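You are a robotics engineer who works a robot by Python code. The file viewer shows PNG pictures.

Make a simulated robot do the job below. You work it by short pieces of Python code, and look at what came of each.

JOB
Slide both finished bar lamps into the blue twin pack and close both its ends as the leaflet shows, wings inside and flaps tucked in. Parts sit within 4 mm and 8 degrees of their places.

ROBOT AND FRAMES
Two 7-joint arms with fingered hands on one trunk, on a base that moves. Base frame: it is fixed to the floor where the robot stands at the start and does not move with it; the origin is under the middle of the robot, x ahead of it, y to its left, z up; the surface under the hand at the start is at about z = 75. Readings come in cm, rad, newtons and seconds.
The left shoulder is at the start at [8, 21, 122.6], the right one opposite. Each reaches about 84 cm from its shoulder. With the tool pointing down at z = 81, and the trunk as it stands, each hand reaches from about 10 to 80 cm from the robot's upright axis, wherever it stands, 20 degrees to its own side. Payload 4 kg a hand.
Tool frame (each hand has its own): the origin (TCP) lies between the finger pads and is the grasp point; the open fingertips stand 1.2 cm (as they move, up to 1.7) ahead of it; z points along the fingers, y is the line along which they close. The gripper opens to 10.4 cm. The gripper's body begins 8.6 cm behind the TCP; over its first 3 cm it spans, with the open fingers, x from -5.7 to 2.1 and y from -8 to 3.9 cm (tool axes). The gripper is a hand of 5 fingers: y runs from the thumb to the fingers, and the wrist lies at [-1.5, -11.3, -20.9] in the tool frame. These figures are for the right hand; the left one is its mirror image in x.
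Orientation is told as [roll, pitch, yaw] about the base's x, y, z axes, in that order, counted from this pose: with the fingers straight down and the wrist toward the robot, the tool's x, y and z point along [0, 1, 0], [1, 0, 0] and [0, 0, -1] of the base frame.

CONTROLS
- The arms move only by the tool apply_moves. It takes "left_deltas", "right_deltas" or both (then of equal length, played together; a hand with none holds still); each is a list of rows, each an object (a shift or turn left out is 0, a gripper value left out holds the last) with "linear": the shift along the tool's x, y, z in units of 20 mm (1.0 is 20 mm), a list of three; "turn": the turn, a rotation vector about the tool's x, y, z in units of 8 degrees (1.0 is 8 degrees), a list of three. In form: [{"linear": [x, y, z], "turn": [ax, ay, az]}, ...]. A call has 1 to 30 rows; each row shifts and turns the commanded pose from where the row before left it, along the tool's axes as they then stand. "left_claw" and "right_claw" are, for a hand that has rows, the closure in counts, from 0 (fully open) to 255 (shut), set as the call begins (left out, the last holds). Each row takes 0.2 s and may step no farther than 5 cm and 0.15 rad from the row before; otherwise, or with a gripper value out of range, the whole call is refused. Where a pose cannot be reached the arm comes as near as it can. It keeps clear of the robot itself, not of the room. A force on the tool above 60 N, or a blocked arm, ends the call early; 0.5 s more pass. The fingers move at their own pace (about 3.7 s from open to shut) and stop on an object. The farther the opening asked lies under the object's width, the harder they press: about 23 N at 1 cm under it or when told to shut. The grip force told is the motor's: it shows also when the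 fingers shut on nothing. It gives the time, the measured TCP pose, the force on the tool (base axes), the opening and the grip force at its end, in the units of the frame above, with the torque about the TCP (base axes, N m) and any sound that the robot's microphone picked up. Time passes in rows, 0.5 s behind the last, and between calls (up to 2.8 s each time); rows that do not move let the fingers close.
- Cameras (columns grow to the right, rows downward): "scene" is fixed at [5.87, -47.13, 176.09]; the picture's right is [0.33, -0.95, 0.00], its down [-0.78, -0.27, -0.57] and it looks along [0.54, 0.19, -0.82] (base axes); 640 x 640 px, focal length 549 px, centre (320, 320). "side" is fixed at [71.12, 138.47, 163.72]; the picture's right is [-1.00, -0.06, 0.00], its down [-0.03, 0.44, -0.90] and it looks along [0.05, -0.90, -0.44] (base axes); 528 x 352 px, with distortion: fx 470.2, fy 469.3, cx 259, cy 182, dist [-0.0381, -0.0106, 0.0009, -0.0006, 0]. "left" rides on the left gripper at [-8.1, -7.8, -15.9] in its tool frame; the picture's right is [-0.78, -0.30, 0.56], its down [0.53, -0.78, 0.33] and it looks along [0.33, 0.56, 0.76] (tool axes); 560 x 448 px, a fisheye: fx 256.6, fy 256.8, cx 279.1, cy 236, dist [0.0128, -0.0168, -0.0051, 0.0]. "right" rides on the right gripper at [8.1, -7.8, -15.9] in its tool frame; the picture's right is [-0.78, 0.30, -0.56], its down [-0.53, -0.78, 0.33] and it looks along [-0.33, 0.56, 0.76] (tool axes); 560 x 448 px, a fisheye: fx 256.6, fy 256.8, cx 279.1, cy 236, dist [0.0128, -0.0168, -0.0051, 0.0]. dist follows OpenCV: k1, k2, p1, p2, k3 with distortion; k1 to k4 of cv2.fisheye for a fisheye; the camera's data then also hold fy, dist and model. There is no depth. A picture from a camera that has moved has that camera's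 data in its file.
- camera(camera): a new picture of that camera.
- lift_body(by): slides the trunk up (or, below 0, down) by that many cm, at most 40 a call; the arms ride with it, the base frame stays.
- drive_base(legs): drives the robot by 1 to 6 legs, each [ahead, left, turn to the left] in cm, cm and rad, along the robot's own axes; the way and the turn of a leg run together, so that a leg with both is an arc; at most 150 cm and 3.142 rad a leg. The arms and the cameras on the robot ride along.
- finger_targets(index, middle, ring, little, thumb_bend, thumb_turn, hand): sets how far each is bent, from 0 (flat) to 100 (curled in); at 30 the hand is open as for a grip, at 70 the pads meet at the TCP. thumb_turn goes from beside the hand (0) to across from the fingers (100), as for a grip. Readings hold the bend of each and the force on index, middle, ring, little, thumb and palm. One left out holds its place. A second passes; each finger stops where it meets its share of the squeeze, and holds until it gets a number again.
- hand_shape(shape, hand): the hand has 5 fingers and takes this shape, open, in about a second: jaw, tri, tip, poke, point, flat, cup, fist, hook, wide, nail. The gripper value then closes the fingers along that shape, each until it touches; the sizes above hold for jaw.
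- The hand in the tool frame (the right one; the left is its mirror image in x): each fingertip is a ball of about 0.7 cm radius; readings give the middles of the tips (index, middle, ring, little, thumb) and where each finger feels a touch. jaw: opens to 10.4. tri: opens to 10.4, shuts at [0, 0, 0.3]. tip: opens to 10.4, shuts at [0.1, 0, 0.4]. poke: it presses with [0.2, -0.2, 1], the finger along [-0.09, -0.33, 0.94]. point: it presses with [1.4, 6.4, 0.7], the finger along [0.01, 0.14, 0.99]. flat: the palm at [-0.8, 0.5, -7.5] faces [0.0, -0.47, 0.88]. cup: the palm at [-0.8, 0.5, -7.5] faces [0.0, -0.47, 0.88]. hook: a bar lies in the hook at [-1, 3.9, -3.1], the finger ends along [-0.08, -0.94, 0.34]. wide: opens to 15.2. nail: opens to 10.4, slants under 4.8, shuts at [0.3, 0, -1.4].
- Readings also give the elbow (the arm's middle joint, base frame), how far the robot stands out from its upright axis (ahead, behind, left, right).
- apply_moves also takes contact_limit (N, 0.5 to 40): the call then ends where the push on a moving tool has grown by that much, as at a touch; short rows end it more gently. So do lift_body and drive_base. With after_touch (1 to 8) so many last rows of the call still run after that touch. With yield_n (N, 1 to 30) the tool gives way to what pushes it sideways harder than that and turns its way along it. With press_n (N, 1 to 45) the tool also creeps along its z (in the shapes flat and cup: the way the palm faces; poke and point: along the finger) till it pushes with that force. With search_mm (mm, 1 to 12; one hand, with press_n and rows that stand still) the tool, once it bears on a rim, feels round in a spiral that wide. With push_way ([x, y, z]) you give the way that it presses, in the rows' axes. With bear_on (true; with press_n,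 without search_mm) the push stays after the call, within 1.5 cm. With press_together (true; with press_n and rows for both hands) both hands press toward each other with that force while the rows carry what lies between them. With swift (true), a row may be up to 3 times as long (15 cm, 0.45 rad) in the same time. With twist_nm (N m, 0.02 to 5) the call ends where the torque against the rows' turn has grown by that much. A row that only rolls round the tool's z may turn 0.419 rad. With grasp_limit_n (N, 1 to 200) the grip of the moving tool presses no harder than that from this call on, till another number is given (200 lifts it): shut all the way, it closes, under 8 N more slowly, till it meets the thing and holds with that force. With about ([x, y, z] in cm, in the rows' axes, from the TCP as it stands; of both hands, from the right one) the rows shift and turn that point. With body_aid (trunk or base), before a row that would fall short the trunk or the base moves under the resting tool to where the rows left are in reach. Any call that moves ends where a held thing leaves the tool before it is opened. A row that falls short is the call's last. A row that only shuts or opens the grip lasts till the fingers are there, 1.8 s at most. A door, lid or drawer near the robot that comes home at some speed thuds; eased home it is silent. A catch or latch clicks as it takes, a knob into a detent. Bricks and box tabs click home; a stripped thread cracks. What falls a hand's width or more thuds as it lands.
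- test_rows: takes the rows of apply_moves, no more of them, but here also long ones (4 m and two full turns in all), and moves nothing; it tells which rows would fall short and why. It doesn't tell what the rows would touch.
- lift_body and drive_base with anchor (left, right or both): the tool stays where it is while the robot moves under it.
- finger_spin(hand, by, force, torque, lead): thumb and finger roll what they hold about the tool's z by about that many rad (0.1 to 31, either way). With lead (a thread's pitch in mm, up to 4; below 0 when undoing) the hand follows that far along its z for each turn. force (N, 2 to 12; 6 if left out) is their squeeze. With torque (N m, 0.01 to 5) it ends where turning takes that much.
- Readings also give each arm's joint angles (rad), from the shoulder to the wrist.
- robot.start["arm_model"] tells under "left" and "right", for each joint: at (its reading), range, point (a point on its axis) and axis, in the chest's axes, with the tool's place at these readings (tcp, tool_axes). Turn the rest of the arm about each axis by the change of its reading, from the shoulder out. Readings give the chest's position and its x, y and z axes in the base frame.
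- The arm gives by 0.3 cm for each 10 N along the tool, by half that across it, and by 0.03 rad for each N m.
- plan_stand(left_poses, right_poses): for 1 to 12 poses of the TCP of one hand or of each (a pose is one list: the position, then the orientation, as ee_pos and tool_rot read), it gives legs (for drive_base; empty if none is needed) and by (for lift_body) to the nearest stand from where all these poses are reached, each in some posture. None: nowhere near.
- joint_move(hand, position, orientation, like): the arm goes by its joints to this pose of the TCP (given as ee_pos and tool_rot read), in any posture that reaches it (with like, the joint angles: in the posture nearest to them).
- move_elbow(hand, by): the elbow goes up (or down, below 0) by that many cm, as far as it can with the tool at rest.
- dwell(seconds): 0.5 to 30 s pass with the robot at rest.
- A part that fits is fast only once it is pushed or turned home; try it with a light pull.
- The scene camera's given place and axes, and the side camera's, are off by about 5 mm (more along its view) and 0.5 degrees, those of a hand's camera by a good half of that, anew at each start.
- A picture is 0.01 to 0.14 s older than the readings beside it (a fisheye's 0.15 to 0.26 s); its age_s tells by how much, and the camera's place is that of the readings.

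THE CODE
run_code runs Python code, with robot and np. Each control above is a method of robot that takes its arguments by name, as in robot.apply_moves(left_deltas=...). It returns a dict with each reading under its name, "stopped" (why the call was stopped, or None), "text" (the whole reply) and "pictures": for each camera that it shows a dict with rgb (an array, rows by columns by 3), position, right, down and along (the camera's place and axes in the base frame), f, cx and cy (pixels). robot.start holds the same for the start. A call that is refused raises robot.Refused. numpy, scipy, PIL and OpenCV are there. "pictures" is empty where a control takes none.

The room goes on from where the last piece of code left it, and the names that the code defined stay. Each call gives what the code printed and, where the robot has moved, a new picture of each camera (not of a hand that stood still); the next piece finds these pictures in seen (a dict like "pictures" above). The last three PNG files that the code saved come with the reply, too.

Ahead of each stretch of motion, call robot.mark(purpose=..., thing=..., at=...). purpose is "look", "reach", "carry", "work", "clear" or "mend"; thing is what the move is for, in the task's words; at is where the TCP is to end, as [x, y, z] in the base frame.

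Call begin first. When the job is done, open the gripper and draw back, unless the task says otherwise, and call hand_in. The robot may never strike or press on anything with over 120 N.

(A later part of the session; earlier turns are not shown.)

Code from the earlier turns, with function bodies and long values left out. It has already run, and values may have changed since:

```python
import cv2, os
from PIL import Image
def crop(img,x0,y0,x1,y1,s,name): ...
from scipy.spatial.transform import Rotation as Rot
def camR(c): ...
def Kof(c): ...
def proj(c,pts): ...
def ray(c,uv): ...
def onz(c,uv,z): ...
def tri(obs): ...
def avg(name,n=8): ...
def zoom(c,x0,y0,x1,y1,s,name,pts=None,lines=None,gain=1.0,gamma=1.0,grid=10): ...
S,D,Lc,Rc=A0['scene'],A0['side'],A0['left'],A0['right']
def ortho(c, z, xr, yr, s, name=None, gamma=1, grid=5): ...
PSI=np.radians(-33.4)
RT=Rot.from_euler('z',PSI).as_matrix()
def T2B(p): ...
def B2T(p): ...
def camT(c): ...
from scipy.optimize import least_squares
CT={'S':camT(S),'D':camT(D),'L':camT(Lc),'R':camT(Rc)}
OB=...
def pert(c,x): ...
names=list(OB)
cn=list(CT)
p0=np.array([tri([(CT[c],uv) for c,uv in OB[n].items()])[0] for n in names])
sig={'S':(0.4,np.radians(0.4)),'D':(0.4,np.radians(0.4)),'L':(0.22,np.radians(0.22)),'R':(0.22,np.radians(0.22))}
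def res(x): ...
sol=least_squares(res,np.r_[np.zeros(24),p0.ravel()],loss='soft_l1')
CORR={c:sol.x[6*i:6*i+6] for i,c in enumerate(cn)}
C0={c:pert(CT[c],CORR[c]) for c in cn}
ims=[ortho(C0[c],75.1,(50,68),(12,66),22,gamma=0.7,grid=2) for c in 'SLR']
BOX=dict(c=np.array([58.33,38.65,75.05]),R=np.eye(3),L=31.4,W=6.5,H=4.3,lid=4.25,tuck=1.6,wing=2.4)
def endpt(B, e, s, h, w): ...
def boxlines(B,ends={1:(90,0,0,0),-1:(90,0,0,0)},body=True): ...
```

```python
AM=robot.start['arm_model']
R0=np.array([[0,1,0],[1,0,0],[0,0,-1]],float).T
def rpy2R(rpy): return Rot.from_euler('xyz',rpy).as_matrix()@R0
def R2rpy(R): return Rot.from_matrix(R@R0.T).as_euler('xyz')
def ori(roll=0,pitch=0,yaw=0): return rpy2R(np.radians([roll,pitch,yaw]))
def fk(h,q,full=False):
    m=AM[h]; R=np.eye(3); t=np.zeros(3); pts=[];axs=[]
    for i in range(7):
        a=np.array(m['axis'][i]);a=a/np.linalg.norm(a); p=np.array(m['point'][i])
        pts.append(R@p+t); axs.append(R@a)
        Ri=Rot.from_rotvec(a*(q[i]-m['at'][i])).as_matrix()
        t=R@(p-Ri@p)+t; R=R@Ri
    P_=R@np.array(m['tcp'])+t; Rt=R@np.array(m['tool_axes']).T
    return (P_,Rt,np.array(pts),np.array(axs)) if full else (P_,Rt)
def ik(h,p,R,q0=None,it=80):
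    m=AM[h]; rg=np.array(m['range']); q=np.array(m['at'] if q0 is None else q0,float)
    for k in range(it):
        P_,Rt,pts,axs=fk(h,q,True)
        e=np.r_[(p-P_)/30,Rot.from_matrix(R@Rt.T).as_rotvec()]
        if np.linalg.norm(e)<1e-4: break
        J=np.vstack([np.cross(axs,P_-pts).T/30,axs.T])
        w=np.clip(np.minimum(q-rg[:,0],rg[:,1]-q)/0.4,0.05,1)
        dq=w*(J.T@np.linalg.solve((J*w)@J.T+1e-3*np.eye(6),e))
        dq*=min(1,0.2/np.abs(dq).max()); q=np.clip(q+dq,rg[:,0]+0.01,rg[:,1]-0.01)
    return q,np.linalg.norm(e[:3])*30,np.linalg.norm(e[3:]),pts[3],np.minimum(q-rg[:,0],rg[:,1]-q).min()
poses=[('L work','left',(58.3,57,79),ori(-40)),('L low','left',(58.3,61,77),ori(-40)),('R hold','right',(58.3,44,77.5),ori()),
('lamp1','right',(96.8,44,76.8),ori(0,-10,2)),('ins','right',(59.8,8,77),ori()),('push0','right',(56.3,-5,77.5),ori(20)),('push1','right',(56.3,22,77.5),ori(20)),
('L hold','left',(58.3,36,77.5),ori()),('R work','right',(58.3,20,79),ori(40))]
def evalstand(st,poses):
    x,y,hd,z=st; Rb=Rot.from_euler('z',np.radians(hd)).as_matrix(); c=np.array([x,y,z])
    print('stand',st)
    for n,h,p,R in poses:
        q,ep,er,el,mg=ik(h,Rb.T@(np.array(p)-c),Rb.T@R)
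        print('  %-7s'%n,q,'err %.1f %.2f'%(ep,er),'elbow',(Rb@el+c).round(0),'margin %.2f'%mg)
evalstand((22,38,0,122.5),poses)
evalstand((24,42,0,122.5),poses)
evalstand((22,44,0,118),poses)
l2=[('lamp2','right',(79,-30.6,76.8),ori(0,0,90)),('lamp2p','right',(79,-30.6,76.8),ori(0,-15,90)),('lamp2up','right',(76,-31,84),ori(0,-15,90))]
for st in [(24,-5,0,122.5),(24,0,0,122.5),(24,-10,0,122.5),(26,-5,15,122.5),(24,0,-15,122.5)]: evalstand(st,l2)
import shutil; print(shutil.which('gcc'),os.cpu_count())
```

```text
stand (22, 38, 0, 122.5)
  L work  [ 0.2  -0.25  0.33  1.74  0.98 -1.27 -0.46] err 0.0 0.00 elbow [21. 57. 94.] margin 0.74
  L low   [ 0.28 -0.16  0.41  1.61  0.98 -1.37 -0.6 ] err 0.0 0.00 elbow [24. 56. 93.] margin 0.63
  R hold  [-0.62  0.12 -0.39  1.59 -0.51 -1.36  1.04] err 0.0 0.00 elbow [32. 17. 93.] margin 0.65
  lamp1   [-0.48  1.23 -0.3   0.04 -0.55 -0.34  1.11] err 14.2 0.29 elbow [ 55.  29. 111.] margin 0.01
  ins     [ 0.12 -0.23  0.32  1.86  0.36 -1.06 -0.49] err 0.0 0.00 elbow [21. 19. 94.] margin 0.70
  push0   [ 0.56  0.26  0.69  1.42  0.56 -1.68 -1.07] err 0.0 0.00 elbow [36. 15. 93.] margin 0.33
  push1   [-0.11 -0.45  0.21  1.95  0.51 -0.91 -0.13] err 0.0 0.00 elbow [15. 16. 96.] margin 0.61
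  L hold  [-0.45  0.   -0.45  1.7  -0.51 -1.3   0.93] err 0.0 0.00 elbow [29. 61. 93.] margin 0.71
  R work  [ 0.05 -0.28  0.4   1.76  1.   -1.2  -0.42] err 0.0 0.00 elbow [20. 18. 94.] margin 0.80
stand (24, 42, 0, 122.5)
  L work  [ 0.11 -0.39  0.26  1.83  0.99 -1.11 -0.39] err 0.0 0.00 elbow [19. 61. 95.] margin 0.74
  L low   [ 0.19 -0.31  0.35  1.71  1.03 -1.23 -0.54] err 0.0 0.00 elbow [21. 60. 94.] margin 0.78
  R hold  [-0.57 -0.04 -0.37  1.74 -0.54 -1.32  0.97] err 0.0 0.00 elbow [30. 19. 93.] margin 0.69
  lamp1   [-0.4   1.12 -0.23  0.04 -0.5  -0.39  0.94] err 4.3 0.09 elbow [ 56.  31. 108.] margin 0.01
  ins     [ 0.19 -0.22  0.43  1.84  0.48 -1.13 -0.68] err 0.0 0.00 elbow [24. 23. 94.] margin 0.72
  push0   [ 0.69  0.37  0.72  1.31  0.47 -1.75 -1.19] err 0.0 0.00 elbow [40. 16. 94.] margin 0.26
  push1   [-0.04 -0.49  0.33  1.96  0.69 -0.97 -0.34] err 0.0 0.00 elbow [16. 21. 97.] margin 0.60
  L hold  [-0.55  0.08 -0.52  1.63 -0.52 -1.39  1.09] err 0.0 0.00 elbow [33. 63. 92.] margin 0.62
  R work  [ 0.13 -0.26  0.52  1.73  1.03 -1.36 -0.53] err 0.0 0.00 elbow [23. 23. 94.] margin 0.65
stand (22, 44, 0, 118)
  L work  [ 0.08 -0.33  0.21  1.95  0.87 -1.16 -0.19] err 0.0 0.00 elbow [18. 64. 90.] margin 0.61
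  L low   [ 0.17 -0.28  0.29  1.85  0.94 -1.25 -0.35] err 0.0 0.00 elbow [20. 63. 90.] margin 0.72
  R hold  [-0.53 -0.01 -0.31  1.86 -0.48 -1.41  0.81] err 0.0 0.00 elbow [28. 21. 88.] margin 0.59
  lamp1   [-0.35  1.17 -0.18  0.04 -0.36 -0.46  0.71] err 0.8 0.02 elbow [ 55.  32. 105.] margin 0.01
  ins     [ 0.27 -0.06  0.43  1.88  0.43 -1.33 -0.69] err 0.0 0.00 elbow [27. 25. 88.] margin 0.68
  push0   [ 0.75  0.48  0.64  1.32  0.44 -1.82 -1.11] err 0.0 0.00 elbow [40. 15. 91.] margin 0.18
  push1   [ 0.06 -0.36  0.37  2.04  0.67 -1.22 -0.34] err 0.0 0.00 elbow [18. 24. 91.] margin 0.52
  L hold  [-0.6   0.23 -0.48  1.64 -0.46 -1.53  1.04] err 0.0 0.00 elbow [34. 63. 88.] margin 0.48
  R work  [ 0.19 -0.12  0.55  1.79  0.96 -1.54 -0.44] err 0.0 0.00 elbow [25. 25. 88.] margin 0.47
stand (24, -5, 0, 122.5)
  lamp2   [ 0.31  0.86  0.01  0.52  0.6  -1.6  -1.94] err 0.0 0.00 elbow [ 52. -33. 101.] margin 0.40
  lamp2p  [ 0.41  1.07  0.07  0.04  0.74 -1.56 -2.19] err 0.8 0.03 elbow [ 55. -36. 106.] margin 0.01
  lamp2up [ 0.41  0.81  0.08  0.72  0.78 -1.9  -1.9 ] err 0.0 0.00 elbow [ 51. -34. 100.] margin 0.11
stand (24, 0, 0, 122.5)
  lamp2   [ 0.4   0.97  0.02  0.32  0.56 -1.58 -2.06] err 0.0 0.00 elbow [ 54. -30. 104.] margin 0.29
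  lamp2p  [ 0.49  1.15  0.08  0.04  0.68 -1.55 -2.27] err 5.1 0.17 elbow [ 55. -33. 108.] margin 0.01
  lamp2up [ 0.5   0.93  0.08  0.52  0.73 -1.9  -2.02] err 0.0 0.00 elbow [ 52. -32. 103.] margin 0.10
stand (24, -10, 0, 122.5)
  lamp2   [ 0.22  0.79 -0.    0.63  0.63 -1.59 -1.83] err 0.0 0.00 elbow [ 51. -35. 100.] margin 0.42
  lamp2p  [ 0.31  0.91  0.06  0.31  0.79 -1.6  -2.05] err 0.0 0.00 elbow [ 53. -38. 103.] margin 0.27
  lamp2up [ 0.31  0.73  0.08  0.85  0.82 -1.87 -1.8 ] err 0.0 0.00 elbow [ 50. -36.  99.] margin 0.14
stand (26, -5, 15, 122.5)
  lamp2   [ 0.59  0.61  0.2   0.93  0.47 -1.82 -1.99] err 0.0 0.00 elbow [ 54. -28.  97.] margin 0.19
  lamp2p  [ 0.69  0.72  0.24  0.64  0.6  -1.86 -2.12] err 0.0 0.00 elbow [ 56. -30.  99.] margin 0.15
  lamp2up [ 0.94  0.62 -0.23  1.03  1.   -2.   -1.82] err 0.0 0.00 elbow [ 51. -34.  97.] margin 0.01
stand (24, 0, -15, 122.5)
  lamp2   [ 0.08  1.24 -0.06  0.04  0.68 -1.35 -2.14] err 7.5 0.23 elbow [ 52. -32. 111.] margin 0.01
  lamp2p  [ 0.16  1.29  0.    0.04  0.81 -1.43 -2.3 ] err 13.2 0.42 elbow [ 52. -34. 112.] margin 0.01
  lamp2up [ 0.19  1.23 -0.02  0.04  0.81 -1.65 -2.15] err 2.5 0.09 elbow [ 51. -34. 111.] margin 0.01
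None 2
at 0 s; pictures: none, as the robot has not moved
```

```python
from scipy.spatial.transform import Slerp
from scipy.interpolate import PchipInterpolator
ST=dict(robot.start)
def meas(h,r=None):
    r=r or ST
    return B2T(r[h+'_ee_pos']), RT.T@rpy2R(r[h+'_tool_rot'])
def rows_from(p,R,poses):
    rows=[]
    for q,Q in poses:
        q=np.array(q,float)
        rows.append({'linear':[float(v) for v in R.T@(q-p)/2],'turn':[float(v) for v in np.degrees(Rot.from_matrix(R.T@Q).as_rotvec())/8]})
        p,R=q,Q
    return rows
def vtest(st,**hands):
    x,y,hd,z=st; Rb=Rot.from_euler('z',np.radians(hd)).as_matrix(); kw={}
    for h,ps in hands.items():
        ps=[(Rb.T@(np.array(p)-[x,y,z-122.5]),Rb.T@R) for p,R in ps]
        kw[h+'_deltas']=rows_from(np.array(ST[h+'_ee_pos']),rpy2R(ST[h+'_tool_rot']),ps)
    r=robot.test_rows(**kw); print(st,r['text'])
vtest((18,48,0,122.5),left=[((58.3,64,82),ori(-45)),((58.3,60,77),ori(-48)),((58.3,55,81),ori(-48))],right=[((58.3,45,85),ori()),((58.3,45,77.3),ori()),((58.3,45,79.5),ori(6))])
for st in [(30,8,0,122.5),(28,6,0,122.5)]:
    vtest(st,left=[((96.8,44,85),ori(0,0,2)),((96.8,44,76.5),ori(0,0,2)),((96,44,85),ori(0,0,2)),((66,38,85),ori()),((60,2,82),ori()),((60,2,77),ori()),((60,12,77),ori()),((60,14,84),ori()),((58.3,35,84),ori()),((58.3,35,77.3),ori())],
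      right=[((62,-15,90),ori(20))]*10)
    vtest(st,left=[((58.3,35,77.3),ori())]*10,
      right=[((56.3,-5,77.5),ori(20)),((56.3,22,77.5),ori(20)),((62,-15,86),ori(0,0,45)),((76,-32,84),ori(0,0,90)),((79,-30.6,76.5),ori(0,0,90)),((62,-30,80),ori(0,0,80)),((56.8,2,77.5),ori()),((56.8,10,77),ori()),((53.5,22,77.5),ori(20)),((58.3,22,81),ori(48))])
zoom(D,380,0,528,352,3,'a.png',gamma=0.6,grid=20)
```

```text
(18, 48, 0, 122.5) every row is in reach
left fingertips at the last pose, as now bent (base frame): [[45.9, 6.3, 81.2], [46.0, 7.4, 79.9], [46.1, 8.8, 78.9], [45.8, 11.2, 79.1], [34.2, 6.8, 80.8]]
right fingertips at the last pose, as now bent (base frame): [[46.1, -2.4, 79.5], [46.2, -4.0, 79.2], [46.2, -5.8, 79.5], [46.0, -7.5, 81.2], [34.4, -3.0, 79.5]]
(30, 8, 0, 122.5) every row is in reach
left fingertips at the last pose, as now bent (base frame): [[33.9, 26.3, 77.0], [34.0, 28.0, 76.9], [34.1, 29.7, 77.3], [33.8, 31.2, 79.2], [22.2, 26.9, 77.1]]
right fingertips at the last pose, as now bent (base frame): [[37.8, -22.3, 90.1], [37.9, -23.9, 89.5], [37.9, -25.6, 89.3], [37.7, -27.7, 90.5], [26.1, -22.9, 90.0]]
(30, 8, 0, 122.5) right hand would fall short: row 7, 8, 9, 10 (row 7: the arm would meet the robot's body; short by 5.2 cm and 0.227 rad; another posture of the arm reaches the last pose; with body_aid the robot looks for a place from which the rows are in reach)
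left fingertips at the last pose, as now bent (base frame): [[33.9, 26.3, 77.0], [34.0, 28.0, 76.9], [34.1, 29.7, 77.3], [33.8, 31.2, 79.2], [22.2, 26.9, 77.1]]
right fingertips at the last pose, as now bent (base frame): [[34.1, 14.6, 81.5], [34.2, 13.6, 80.1], [34.2, 12.1, 79.2], [34.0, 9.7, 79.3], [22.4, 14.2, 81.1]]
(28, 6, 0, 122.5) every row is in reach
left fingertips at the last pose, as now bent (base frame): [[35.9, 28.3, 77.0], [36.0, 30.0, 76.9], [36.1, 31.7, 77.3], [35.8, 33.2, 79.2], [24.2, 28.9, 77.1]]
right fingertips at the last pose, as now bent (base frame): [[39.8, -20.3, 90.2], [39.9, -21.9, 89.5], [39.9, -23.6, 89.3], [39.7, -25.7, 90.5], [28.1, -20.9, 90.0]]
(28, 6, 0, 122.5) right hand would fall short: row 7, 8, 9, 10 (row 7: the arm would meet the robot's body; short by 5.5 cm and 0.227 rad; another posture of the arm reaches the last pose; with body_aid the robot looks for a place from which the rows are in reach)
left fingertips at the last pose, as now bent (base frame): [[35.9, 28.3, 77.0], [36.0, 30.0, 76.9], [36.1, 31.7, 77.3], [35.8, 33.2, 79.2], [24.2, 28.9, 77.1]]
right fingertips at the last pose, as now bent (base frame): [[36.1, 16.6, 81.5], [36.2, 15.6, 80.1], [36.2, 14.1, 79.2], [36.0, 11.7, 79.3], [24.4, 16.2, 81.1]]
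at 0 s; pictures: scene, side, a.png
```

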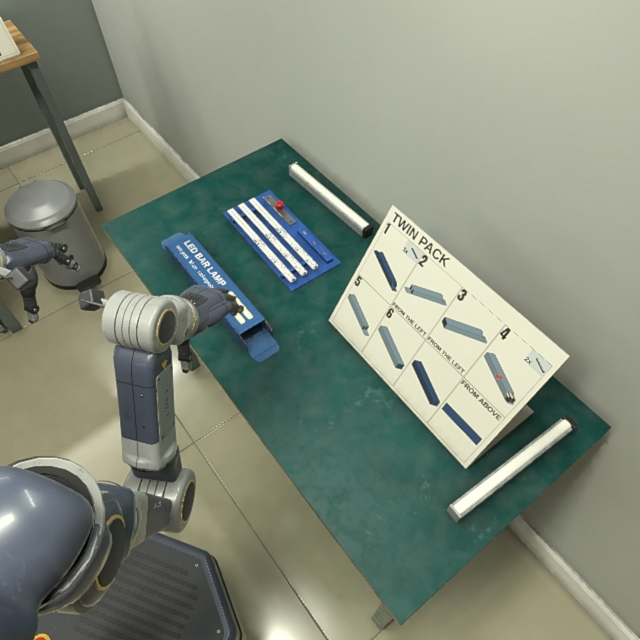

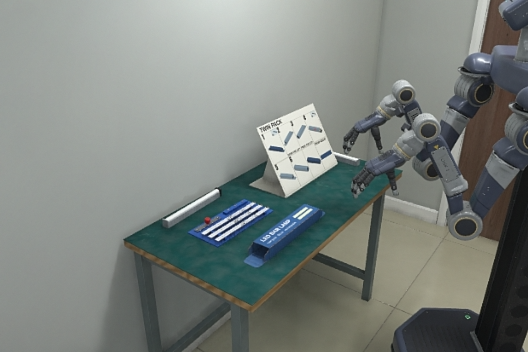

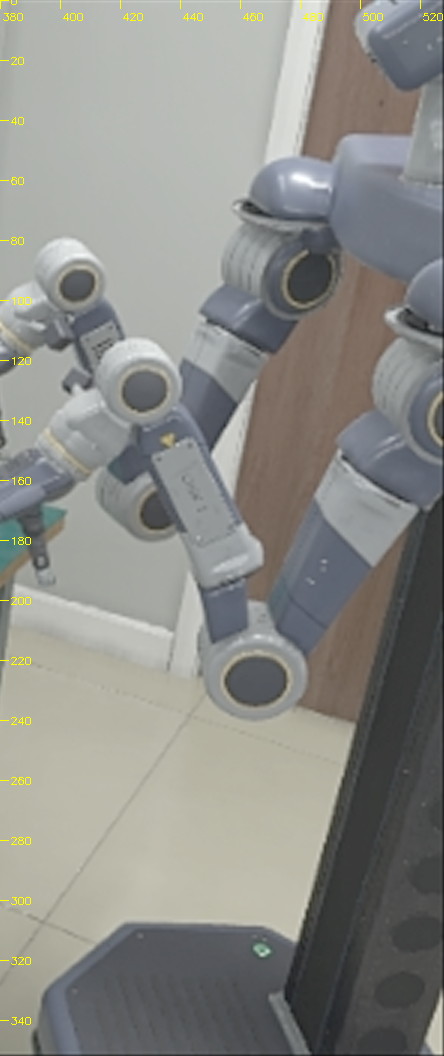

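```python
LOG=[]
def upd(r,show=True):
    global ST
    ST={**ST,**{k:v for k,v in r.items() if k!='pictures'}}; LOG.append(ST)
    if show:
        print('t',r.get('t'),'stopped:',r.get('stopped'),[l for l in r['text'].split('\n') if any(w in l.lower() for w in ('sound','click','thud','short','touch','heard','microphone'))])
        for h in ('left','right'):
            p,R=meas(h)
            print(' ',h,p,np.degrees(R2rpy(R)),'F',B2T(ST[h+'_ft_force']),'M',B2T(ST[h+'_wrist_torque']),'w',ST[h+'_gripper_width'],'g',ST[h+'_finger_force'],ST[h+'_finger forces'])
    return r
def mark(purpose,thing,atT): robot.mark(purpose=purpose,thing=thing,at=[float(v) for v in T2B(atT)])
def baseT():
    x,y,h=ST['robot x, y, heading']; return B2T([x,y,0])[:2],h-PSI
def leg_to(x,y,hd):
    p,h=baseT(); th=np.radians(hd)-h
    d=Rot.from_euler('z',-h-th/2).apply([x-p[0],y-p[1],0])/np.sinc(th/2/np.pi)
    return [float(d[0]),float(d[1]),float(th)]
leg=leg_to(18,48,0); print(leg)
mark('reach','blue twin pack',(62.5,33.8,101))
r=upd(robot.drive_base(legs=[leg])); print(r['text']); print(baseT())
```

```text
[31.641022498858305, 41.362025950798326, -0.583939970166106]
t 2.9 stopped: None []
  left [ 62.48  64.16 100.45] [-0.17  0.17  0.51] F [ 0.55 -0.11 -0.4 ] M [0.01 0.02 0.  ] w 10.38 g 0.1 [0.1, 0.1, 0.1, 0.1, 0.0, 0.2]
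  right [ 62.31  35.21 101.29] [-0.06  0.23  0.63] F [ 0.94  0.38 -0.6 ] M [-0.03  0.01  0.02] w 10.33 g 0.0 [0.0, 0.0, 0.0, 0.0, 0.0, 0.0]
t: 2.9
left_ee_pos: [87.48, 19.17, 100.45]
left_tool_rot: [-0.003, 0.003, -0.574]
left_ft_force: [0.4, -0.4, -0.4]
left_wrist_torque: [0.02, 0.01, 0.0]
left_gripper_width: 10.38
left_finger_force: 0.1
left_shape: jaw
left_bend: [30.0, 30.0, 30.0, 30.0, 30.0, 97.0]
left_finger forces: [0.1, 0.1, 0.1, 0.1, 0.0, 0.2]
left_fingertips: [[-0.59, 5.76, 0.28], [1.18, 5.95, 0.37], [2.8, 6.04, 0.05], [4.3, 5.75, -1.94], [0.03, -5.91, 0.2]]
left_joint angles: [-0.108, 0.468, -0.089, 2.122, -0.087, -1.953, 0.143]
left_elbow: [69.15, 36.88, 94.83]
right_ee_pos: [71.4, -4.91, 101.29]
right_tool_rot: [-0.001, 0.004, -0.572]
right_ft_force: [1.0, -0.2, -0.6]
right_wrist_torque: [-0.02, 0.02, 0.02]
right_gripper_width: 10.33
right_finger_force: 0.0
right_shape: jaw
right_bend: [30.0, 30.0, 30.0, 30.0, 30.0, 97.0]
right_finger forces: [0.0, 0.0, 0.0, 0.0, 0.0, 0.0]
right_fingertips: [[0.58, 5.86, 0.3], [-1.09, 5.86, 0.41], [-2.79, 5.87, 0.0], [-4.34, 5.75, -1.92], [0.0, -5.93, 0.19]]
right_joint angles: [-0.255, 0.497, 0.054, 2.136, -0.159, -1.991, 0.086]
right_elbow: [48.72, 5.22, 95.11]
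trunk travel left (down, up): [-60.1, 23.9]
robot x, y, heading: [41.46, 30.87, -0.573]
stands out: [52.7, 27.0, 28.4, 28.6]
chest position: [42.12, 30.79, 122.55]
chest axes: [[0.8401, -0.5423, -0.0043], [0.5423, 0.8402, -0.0019], [0.0047, -0.0007, 1.0]]
(array([17.62, 48.59]), np.float64(0.009939970166106038))
at 3 s; pictures: scene, right, left, side
```

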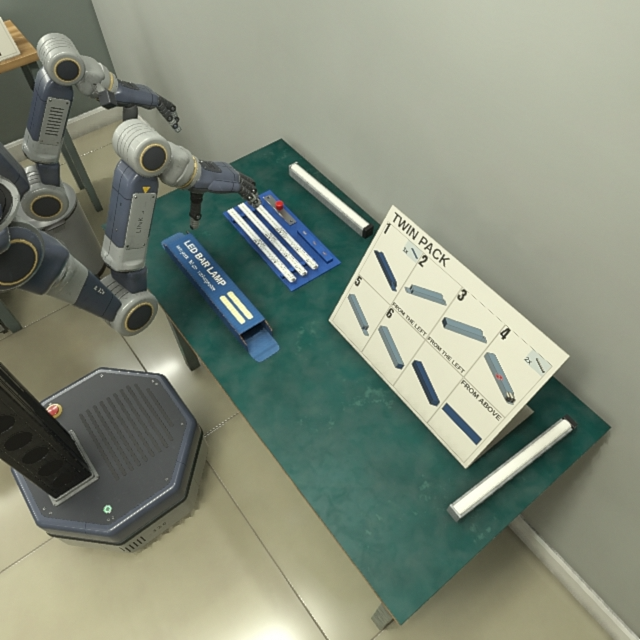

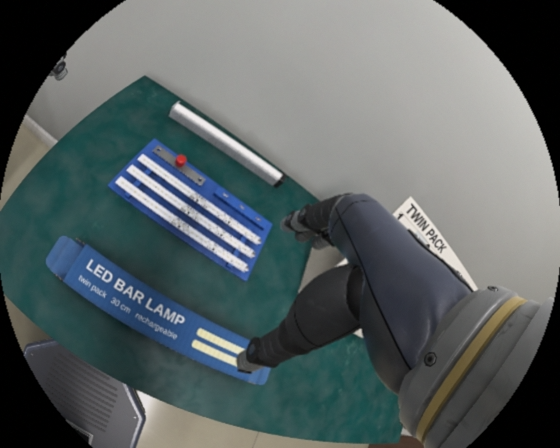

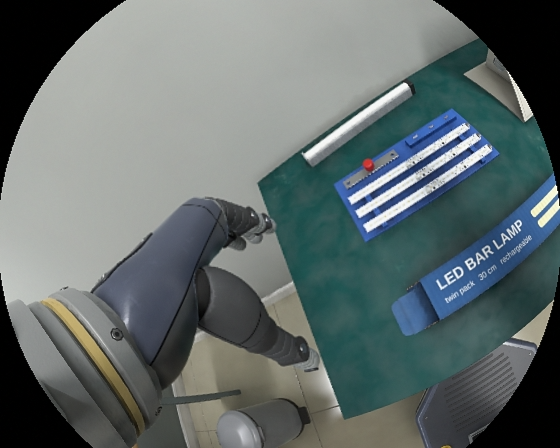

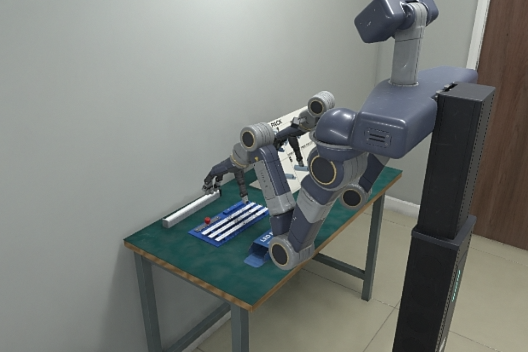

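```python
KEY={'scene':'S','side':'D','left':'L','right':'R'}
# hand camera corrections held in the camera's own axes
HC={k:np.r_[camR(CT[k])@CORR[k][:3],camR(CT[k])@CORR[k][3:]] for k in 'LR'}
def fix(c,k):
    if k in 'SD': return pert(c,CORR[k])
    M=camR(c).T; return pert(c,np.r_[M@HC[k][:3],M@HC[k][3:]])
RAW={0:dict(CT)}; STS={0:dict(robot.start)}
def snap(tag,cams=('scene','side','left','right'),n=6):
    RAW[tag]={KEY[k]:camT(avg(k,n)) for k in cams}; STS[tag]=ST
    return view(tag)
def view(tag): return {k:fix(c,k) for k,c in RAW[tag].items()}
def zat(c,p,half,name,size=900,**kw):
    u,v=proj(c,np.array(p,float)); u,v=int(round(u)),int(round(v))
    zoom(c,u-half,v-half,u+half,v+half,size/(2*half),name,**kw)
V=snap(1)
zat(V['L'],(58.3,56,76),40,'a.png',gamma=0.7)
zat(V['L'],(58.3,56,76),40,'b.png',gamma=0.7,lines=boxlines(BOX))
zat(V['R'],(58.3,56,76),40,'c.png',gamma=0.7,lines=boxlines(BOX))
print(V['L']['position'],V['R']['position'])
```

```text
[ 54.82  55.84 116.35] [ 54.45  43.38 117.23]
at 3 s; pictures: a.png, b.png, c.png
```

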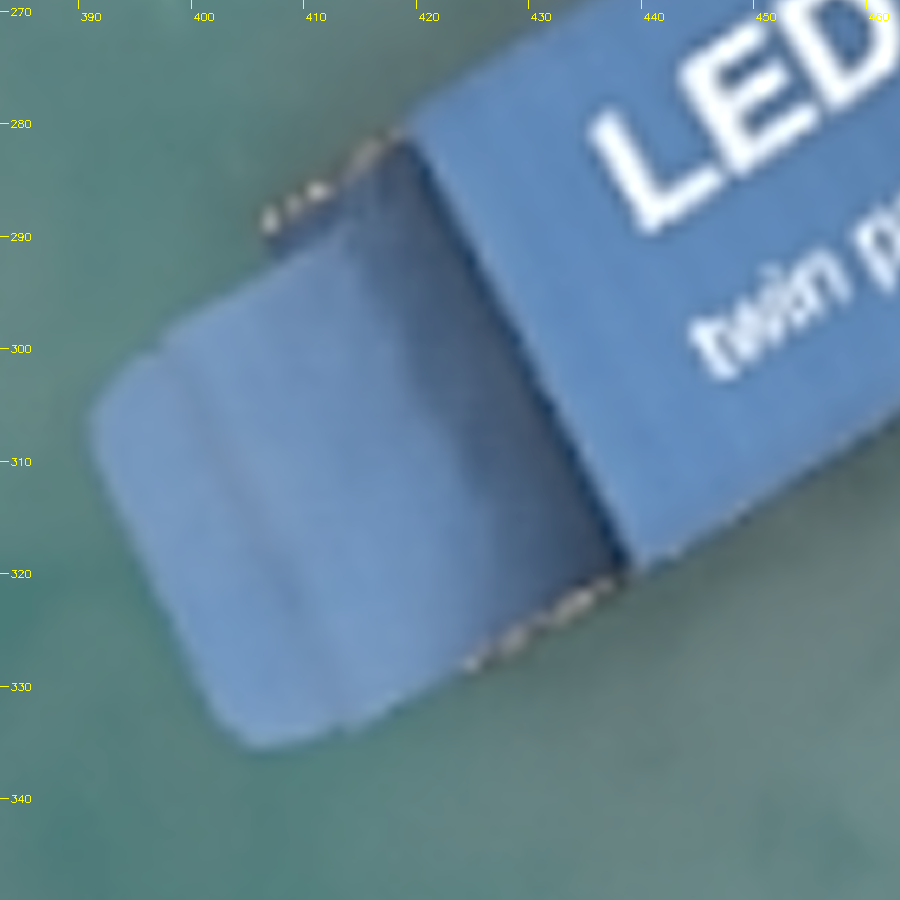

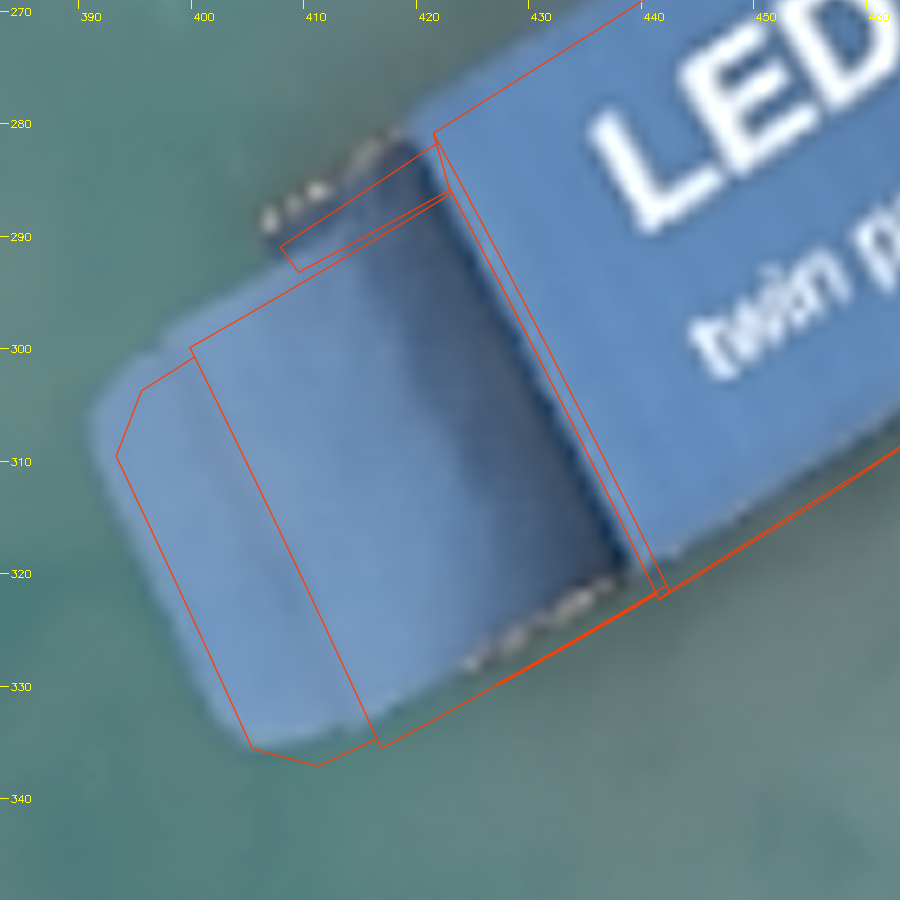

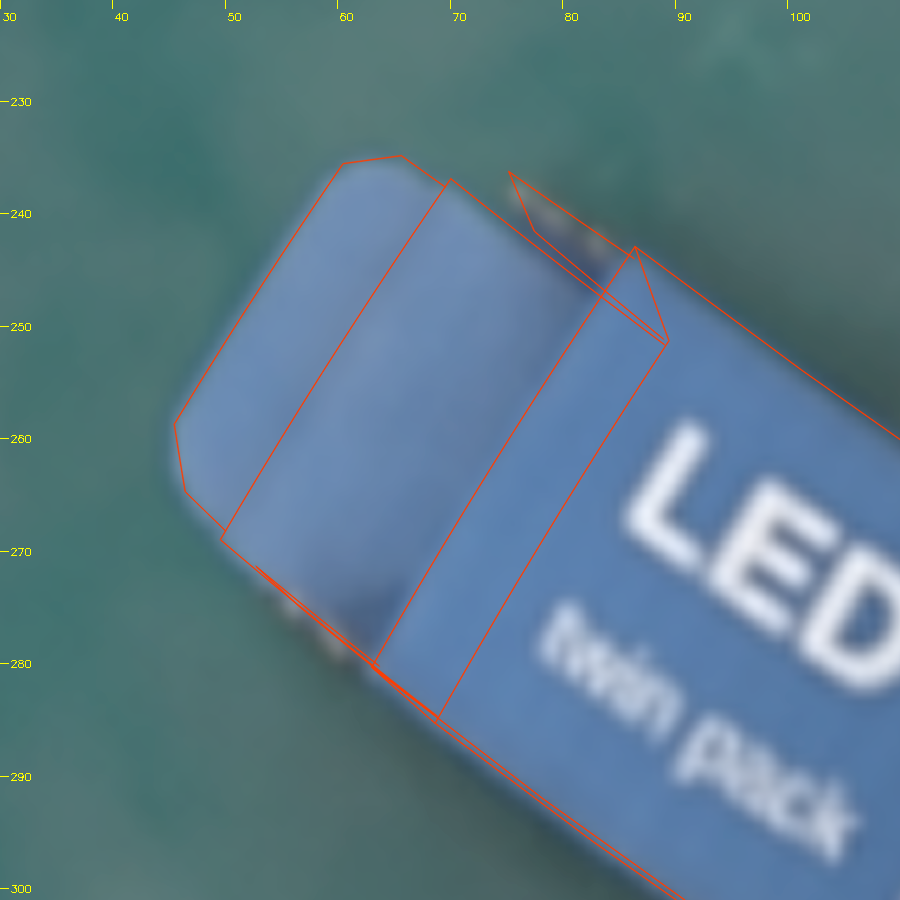

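```python
mark('reach','left end of the twin pack',(58.3,62.5,78))
r=upd(robot.hand_shape(shape='tip',hand='left'))
print(ST['left_bend'],ST['left_fingertips'])
V=snap(2)
pL,RL=meas('left')
def tips(h,r=None):
    r=r or ST; p,R=meas(h,r); return p+np.array(r[h+'_fingertips'])@R.T
zat(V['L'],pL,100,'a.png',gamma=0.6,pts=tips('left'))
zat(V['D'],pL+[0,0,4],35,'b.png',gamma=0.6,pts=tips('left'))
zat(V['L'],(58.3,56,76),40,'c.png',gamma=0.7,lines=boxlines(BOX))
```

```text
t 3.8 stopped: None []
  left [ 62.25  63.94 100.46] [-0.06  0.06  0.57] F [0.22 0.03 0.2 ] M [-0.02  0.02 -0.01] w 10.38 g 0.0 [0.0, 0.1, 0.0, 0.0, 0.0, 0.0]
  right [ 62.11  34.98 101.31] [0.06 0.17 0.63] F [ 0.22 -0.33 -0.2 ] M [-0.01  0.   -0.01] w 10.33 g 0.1 [0.0, 0.1, 0.0, 0.0, 0.1, 0.1]
[30.0, 92.0, 94.0, 93.0, 30.0, 97.0] [[-0.01, 5.82, 0.26], [0.92, -0.39, -4.51], [2.48, -0.73, -5.27], [3.64, -0.88, -5.68], [0.03, -5.91, 0.2]]
at 4 s; pictures: scene, side, a.png, b.png, c.png
```

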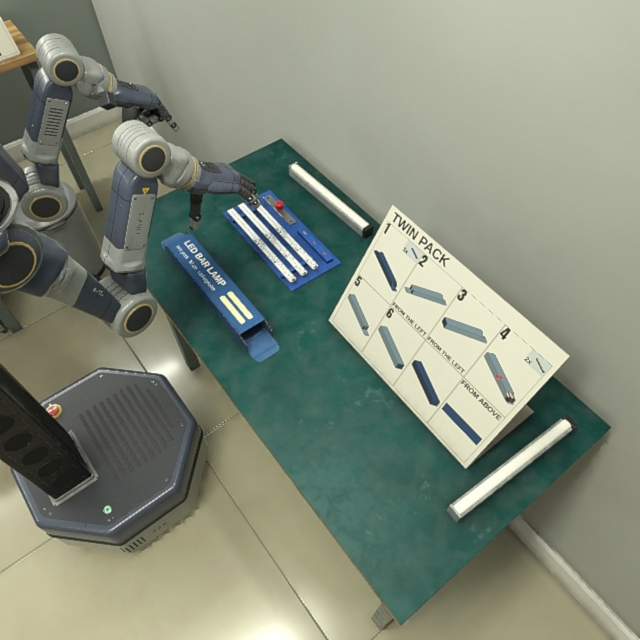

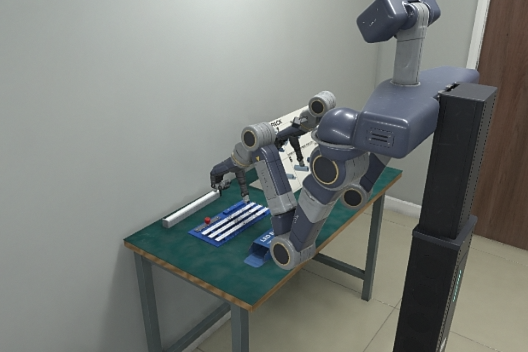

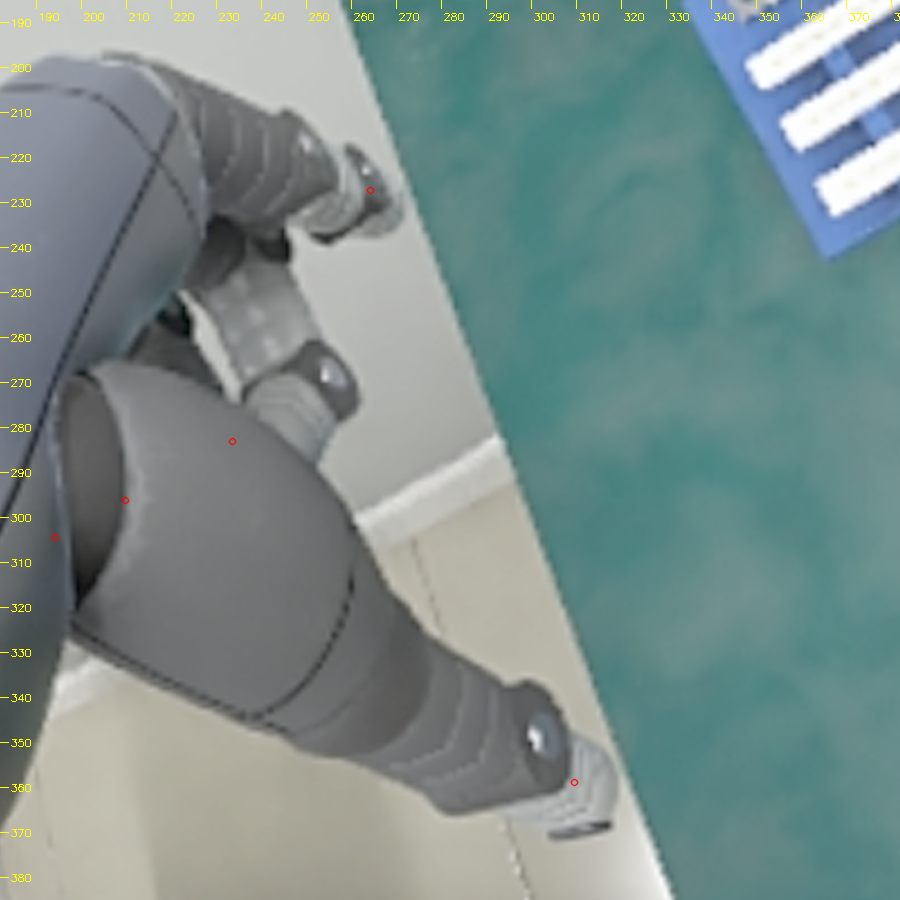

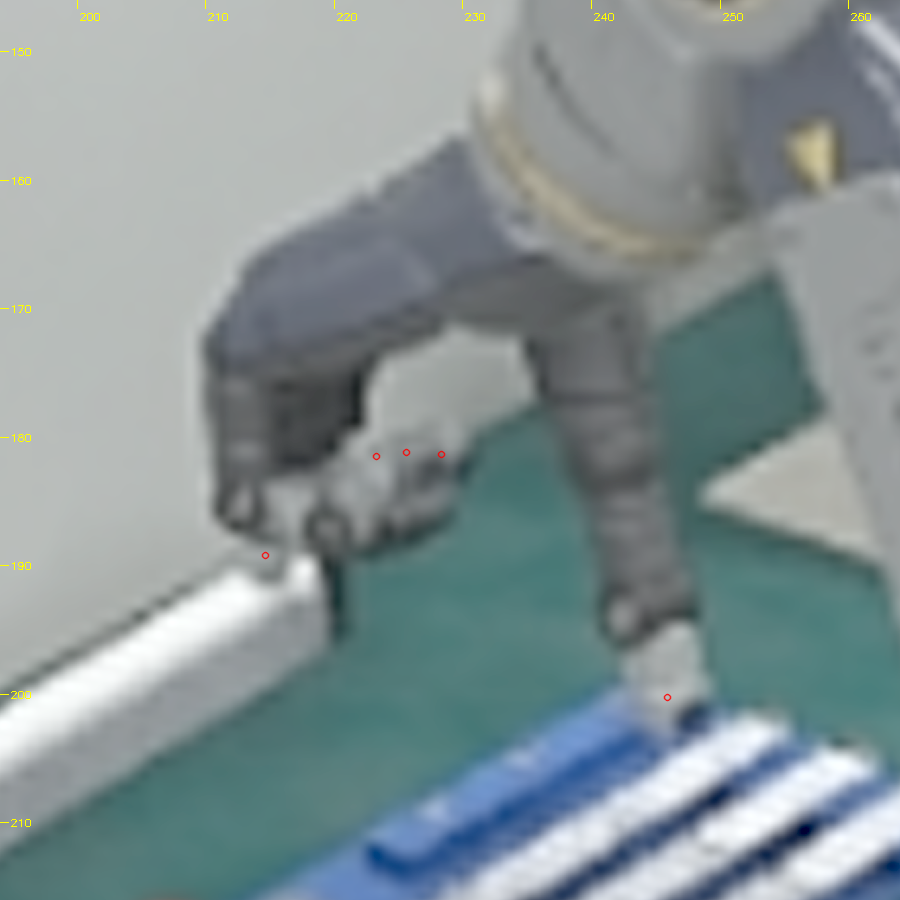

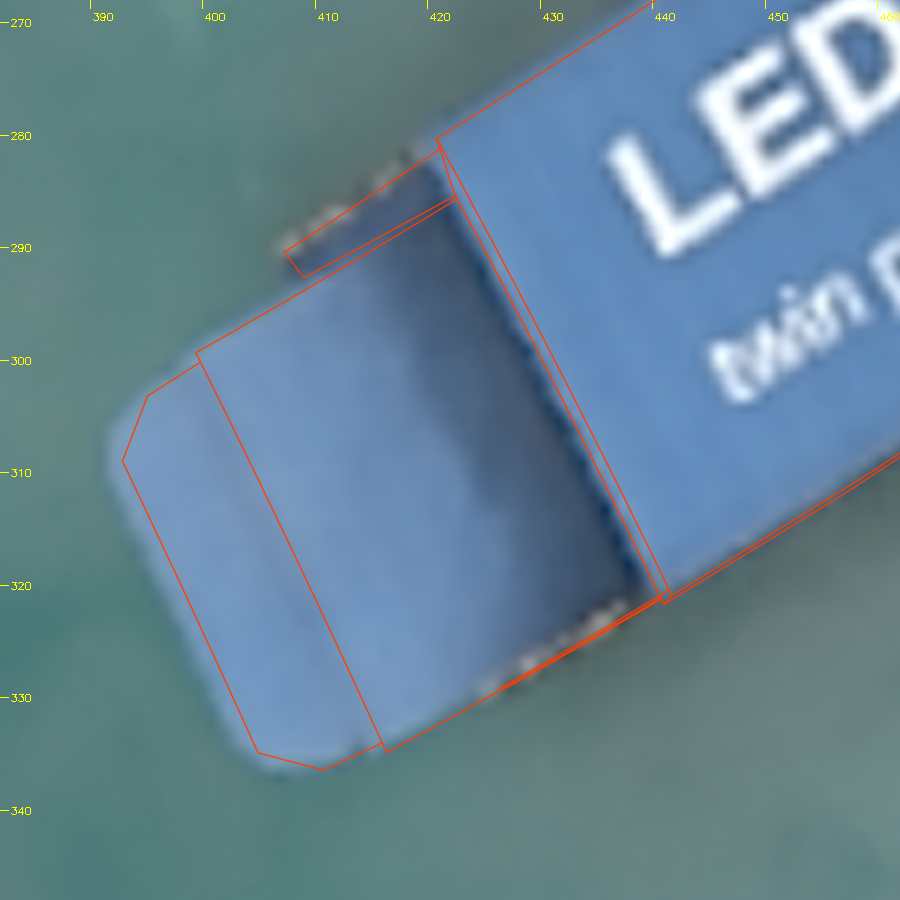

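```python
CMD={h:meas(h) for h in ('left','right')}
def path(h,wps,v=3.0,w=0.10,n=None,ease=True,start=None):
    p0,R0_=start or CMD[h]; Ps=[np.array(p0,float)];Rs=[R0_]
    for wp in wps:
        Ps.append(np.array(wp[0],float)); Rs.append(wp[1] if wp[1] is not None else Rs[-1])
    d=[max(np.linalg.norm(Ps[i+1]-Ps[i])/(wps[i][2] if len(wps[i])>2 else v),Rot.from_matrix(Rs[i].T@Rs[i+1]).magnitude()/w,1e-3) for i in range(len(wps))]
    t=np.r_[0,np.cumsum(d)]
    if n is None: n=max(1,int(np.ceil(t[-1]+(1.5 if ease else 0))))
    wt=np.ones(n)
    if ease and n>=4: wt[0]=wt[-1]=0.4; wt[1]=wt[-2]=0.85
    u=np.minimum(np.cumsum(wt)/wt.sum()*t[-1],t[-1])
    f=PchipInterpolator(t,np.array(Ps)); g=PchipInterpolator(t,np.array([Rot.from_matrix(R@Rs[0].T).as_rotvec() for R in Rs]))
    return [(f(x),Rot.from_rotvec(g(x)).as_matrix()@Rs[0]) for x in u]
def claw(w): return int(round(np.clip(255*(1-w/10.4),0,255)))
def run(left=None,right=None,still=0,test=False,show=True,**kw):
    hs={h:list(p) for h,p in (('left',left),('right',right)) if p is not None}
    n=max(len(p) for p in hs.values())+still
    for h in hs:
        last=hs[h][-1] if hs[h] else CMD[h]
        hs[h]+= [last]*(n-len(hs[h]))
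    a={h+'_deltas':rows_from(*CMD[h],p) for h,p in hs.items()}
    tr=robot.test_rows(**a)['text'].split('\n')[0]
    if test: print(n,'rows',tr); return
    assert 'every row is in reach' in tr, tr
    r=upd(robot.apply_moves(**a,**kw),show)
    for h,p in hs.items():
        CMD[h]=p[-1] if not r['stopped'] else meas(h)
        if show: print('  dev',h,meas(h)[0]-p[-1][0],np.degrees(Rot.from_matrix(meas(h)[1]@p[-1][1].T).as_rotvec()))
    return r
RW=ori(-46)
pl=path('left',[((58.6,63.2,86),ori(-42)),((58.35,62.4,77.2),RW,2.0)],n=14)
pr=path('right',[((58.4,46.2,86),ori()),((58.35,46.4,77.4),ori(),2.0)],n=14)
r=run(pl,pr,still=2,left_claw=claw(2.0),right_claw=claw(8.6))
print(ST['left_fingertips'],ST['right_fingertips'])
V=snap(3)
zat(V['L'],(58.3,57,76.5),70,'a.png',gamma=0.7,lines=boxlines(BOX),pts=tips('left'))
zat(V['R'],(58.3,57,76.5),70,'b.png',gamma=0.7,lines=boxlines(BOX),pts=tips('left'))
```

```text
t 7.4 stopped: None []
  left [58.44 62.42 77.19] [-46.01  -0.11   0.11] F [0.8  0.05 0.1 ] M [ 0.01 -0.01  0.07] w 2.15 g 0.1 [0.0, 0.0, 0.0, 0.1, 0.1, 0.1]
  right [58.43 46.19 77.48] [-0.11  0.17  0.17] F [ 0.61  0.52 -0.3 ] M [-0.02  0.02 -0.07] w 8.54 g 0.0 [0.1, 0.1, 0.0, 0.1, 0.0, 0.0]
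  dev left [ 0.09  0.02 -0.01] [-0.01 -0.11  0.11]
  dev right [ 0.08 -0.21  0.08] [-0.11  0.17  0.17]
[[0.0, 1.68, 0.4], [0.77, -0.4, -4.67], [2.51, -0.72, -5.47], [3.64, -0.84, -6.2], [0.08, -1.77, 0.31]] [[0.63, 4.98, 0.38], [-1.06, 5.09, 0.35], [-2.73, 5.1, 0.01], [-4.27, 4.99, -1.57], [-0.05, -5.04, 0.27]]
at 7 s; pictures: scene, right, left, side, a.png, b.png
```

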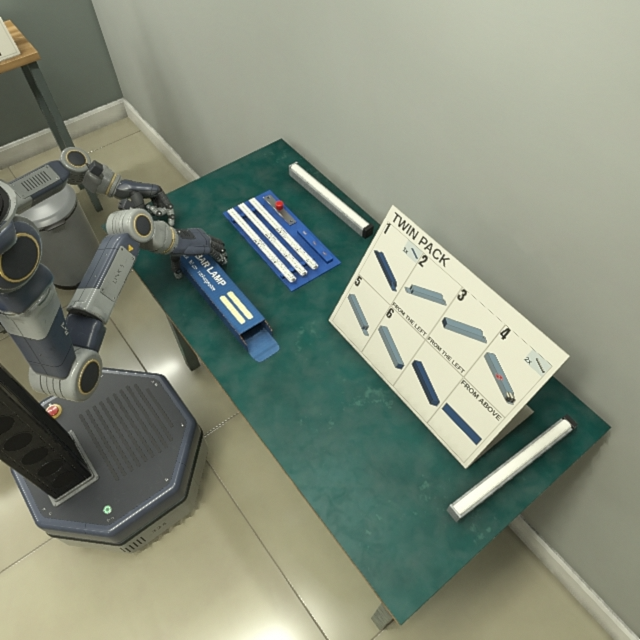

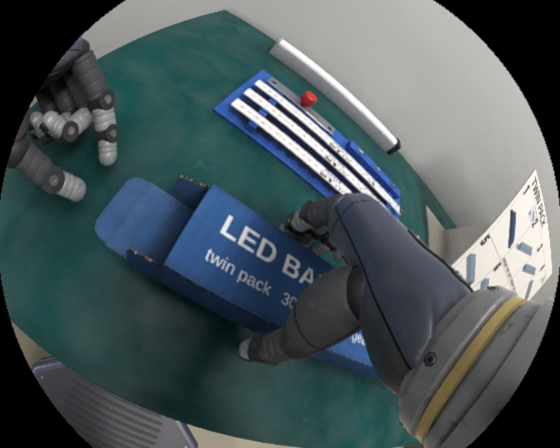

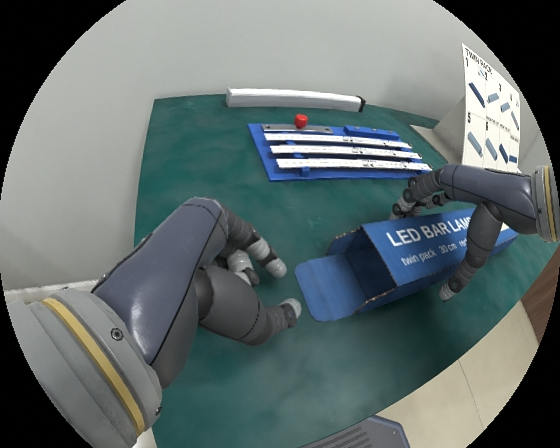

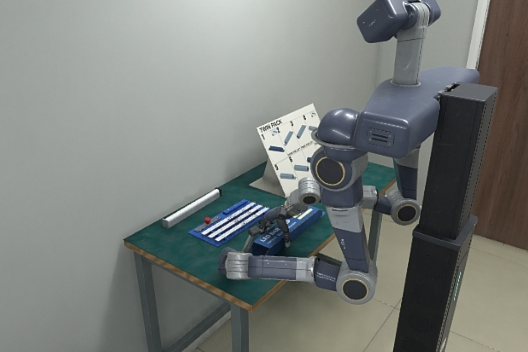

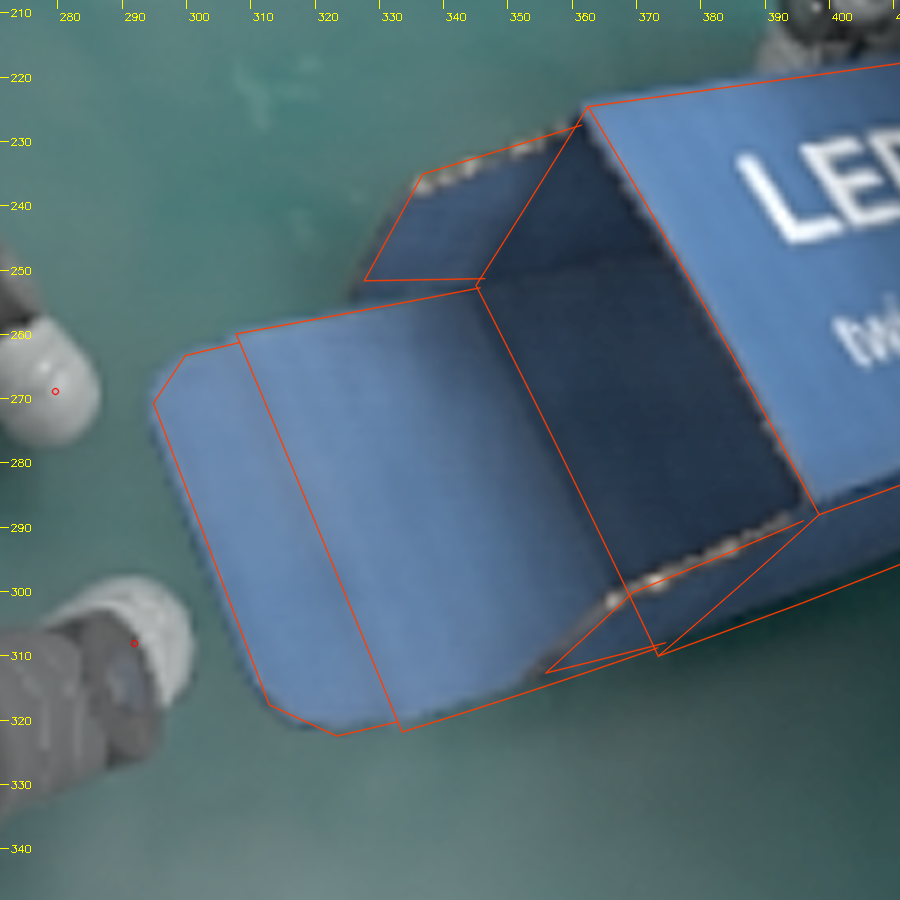

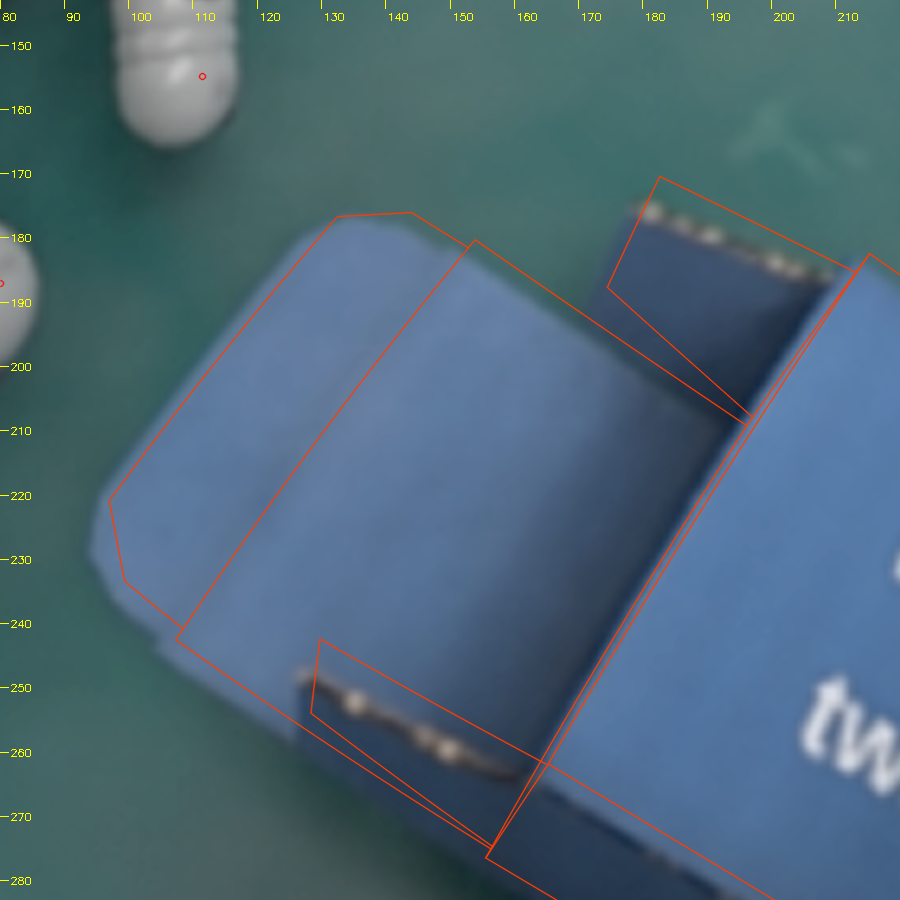

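```python
def patches(items,name,half=9,s=16,cols=5,gamma=0.7):
    tiles=[]
    for lab,c,uv in items:
        u,v=int(round(uv[0])),int(round(uv[1]))
        zoom(c,u-half,v-half,u+half,v+half,s,'_t.jpg',gamma=gamma,grid=5)
        im=np.array(Image.open('_t.jpg')).copy()
        cv2.drawMarker(im,(int(round((uv[0]-u+half)*s)),int(round((uv[1]-v+half)*s))),(255,0,0),cv2.MARKER_CROSS,12,1)
        cv2.putText(im,lab+' %.1f,%.1f'%tuple(uv),(40,2*half*s-8),0,0.5,(255,255,255),1)
        im[:2]=0;im[:,:2]=0; tiles.append(im)
    while len(tiles)%cols: tiles.append(tiles[0]*0)
    Image.fromarray(np.vstack([np.hstack(tiles[i:i+cols]) for i in range(0,len(tiles),cols)])).save(name)
PT=dict(zip(names,sol.x[24:].reshape(-1,3)))
PT['lidF']=endpt(BOX,1,4.3,0.1,3.15);PT['lidN']=endpt(BOX,1,4.3,0.1,-3.15)
PT['wF']=endpt(BOX,1,2.5,3.3,3.15);PT['wN']=endpt(BOX,1,2.5,3.3,-3.15)
for nm,tag in (('a.png',3),('b.png',2)):
    V=view(tag); it=[]
    for k in 'LR':
        for n in ['LF','LN','lidF','lidN','wF','wN','tNL','tFL','tNR','tabFL']:
            it.append((k+n,V[k],proj(V[k],PT[n])))
    patches(it,nm)
V=view(3); it=[]
for k in 'LR':
    for h in ('left','right'):
        for i in (0,4): it.append((k+h[0]+str(i),V[k],proj(V[k],tips(h)[i])))
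patches(it,'c.png',half=20,s=9,cols=4)
```

```text
at 7 s; pictures: a.png, b.png, c.png
```

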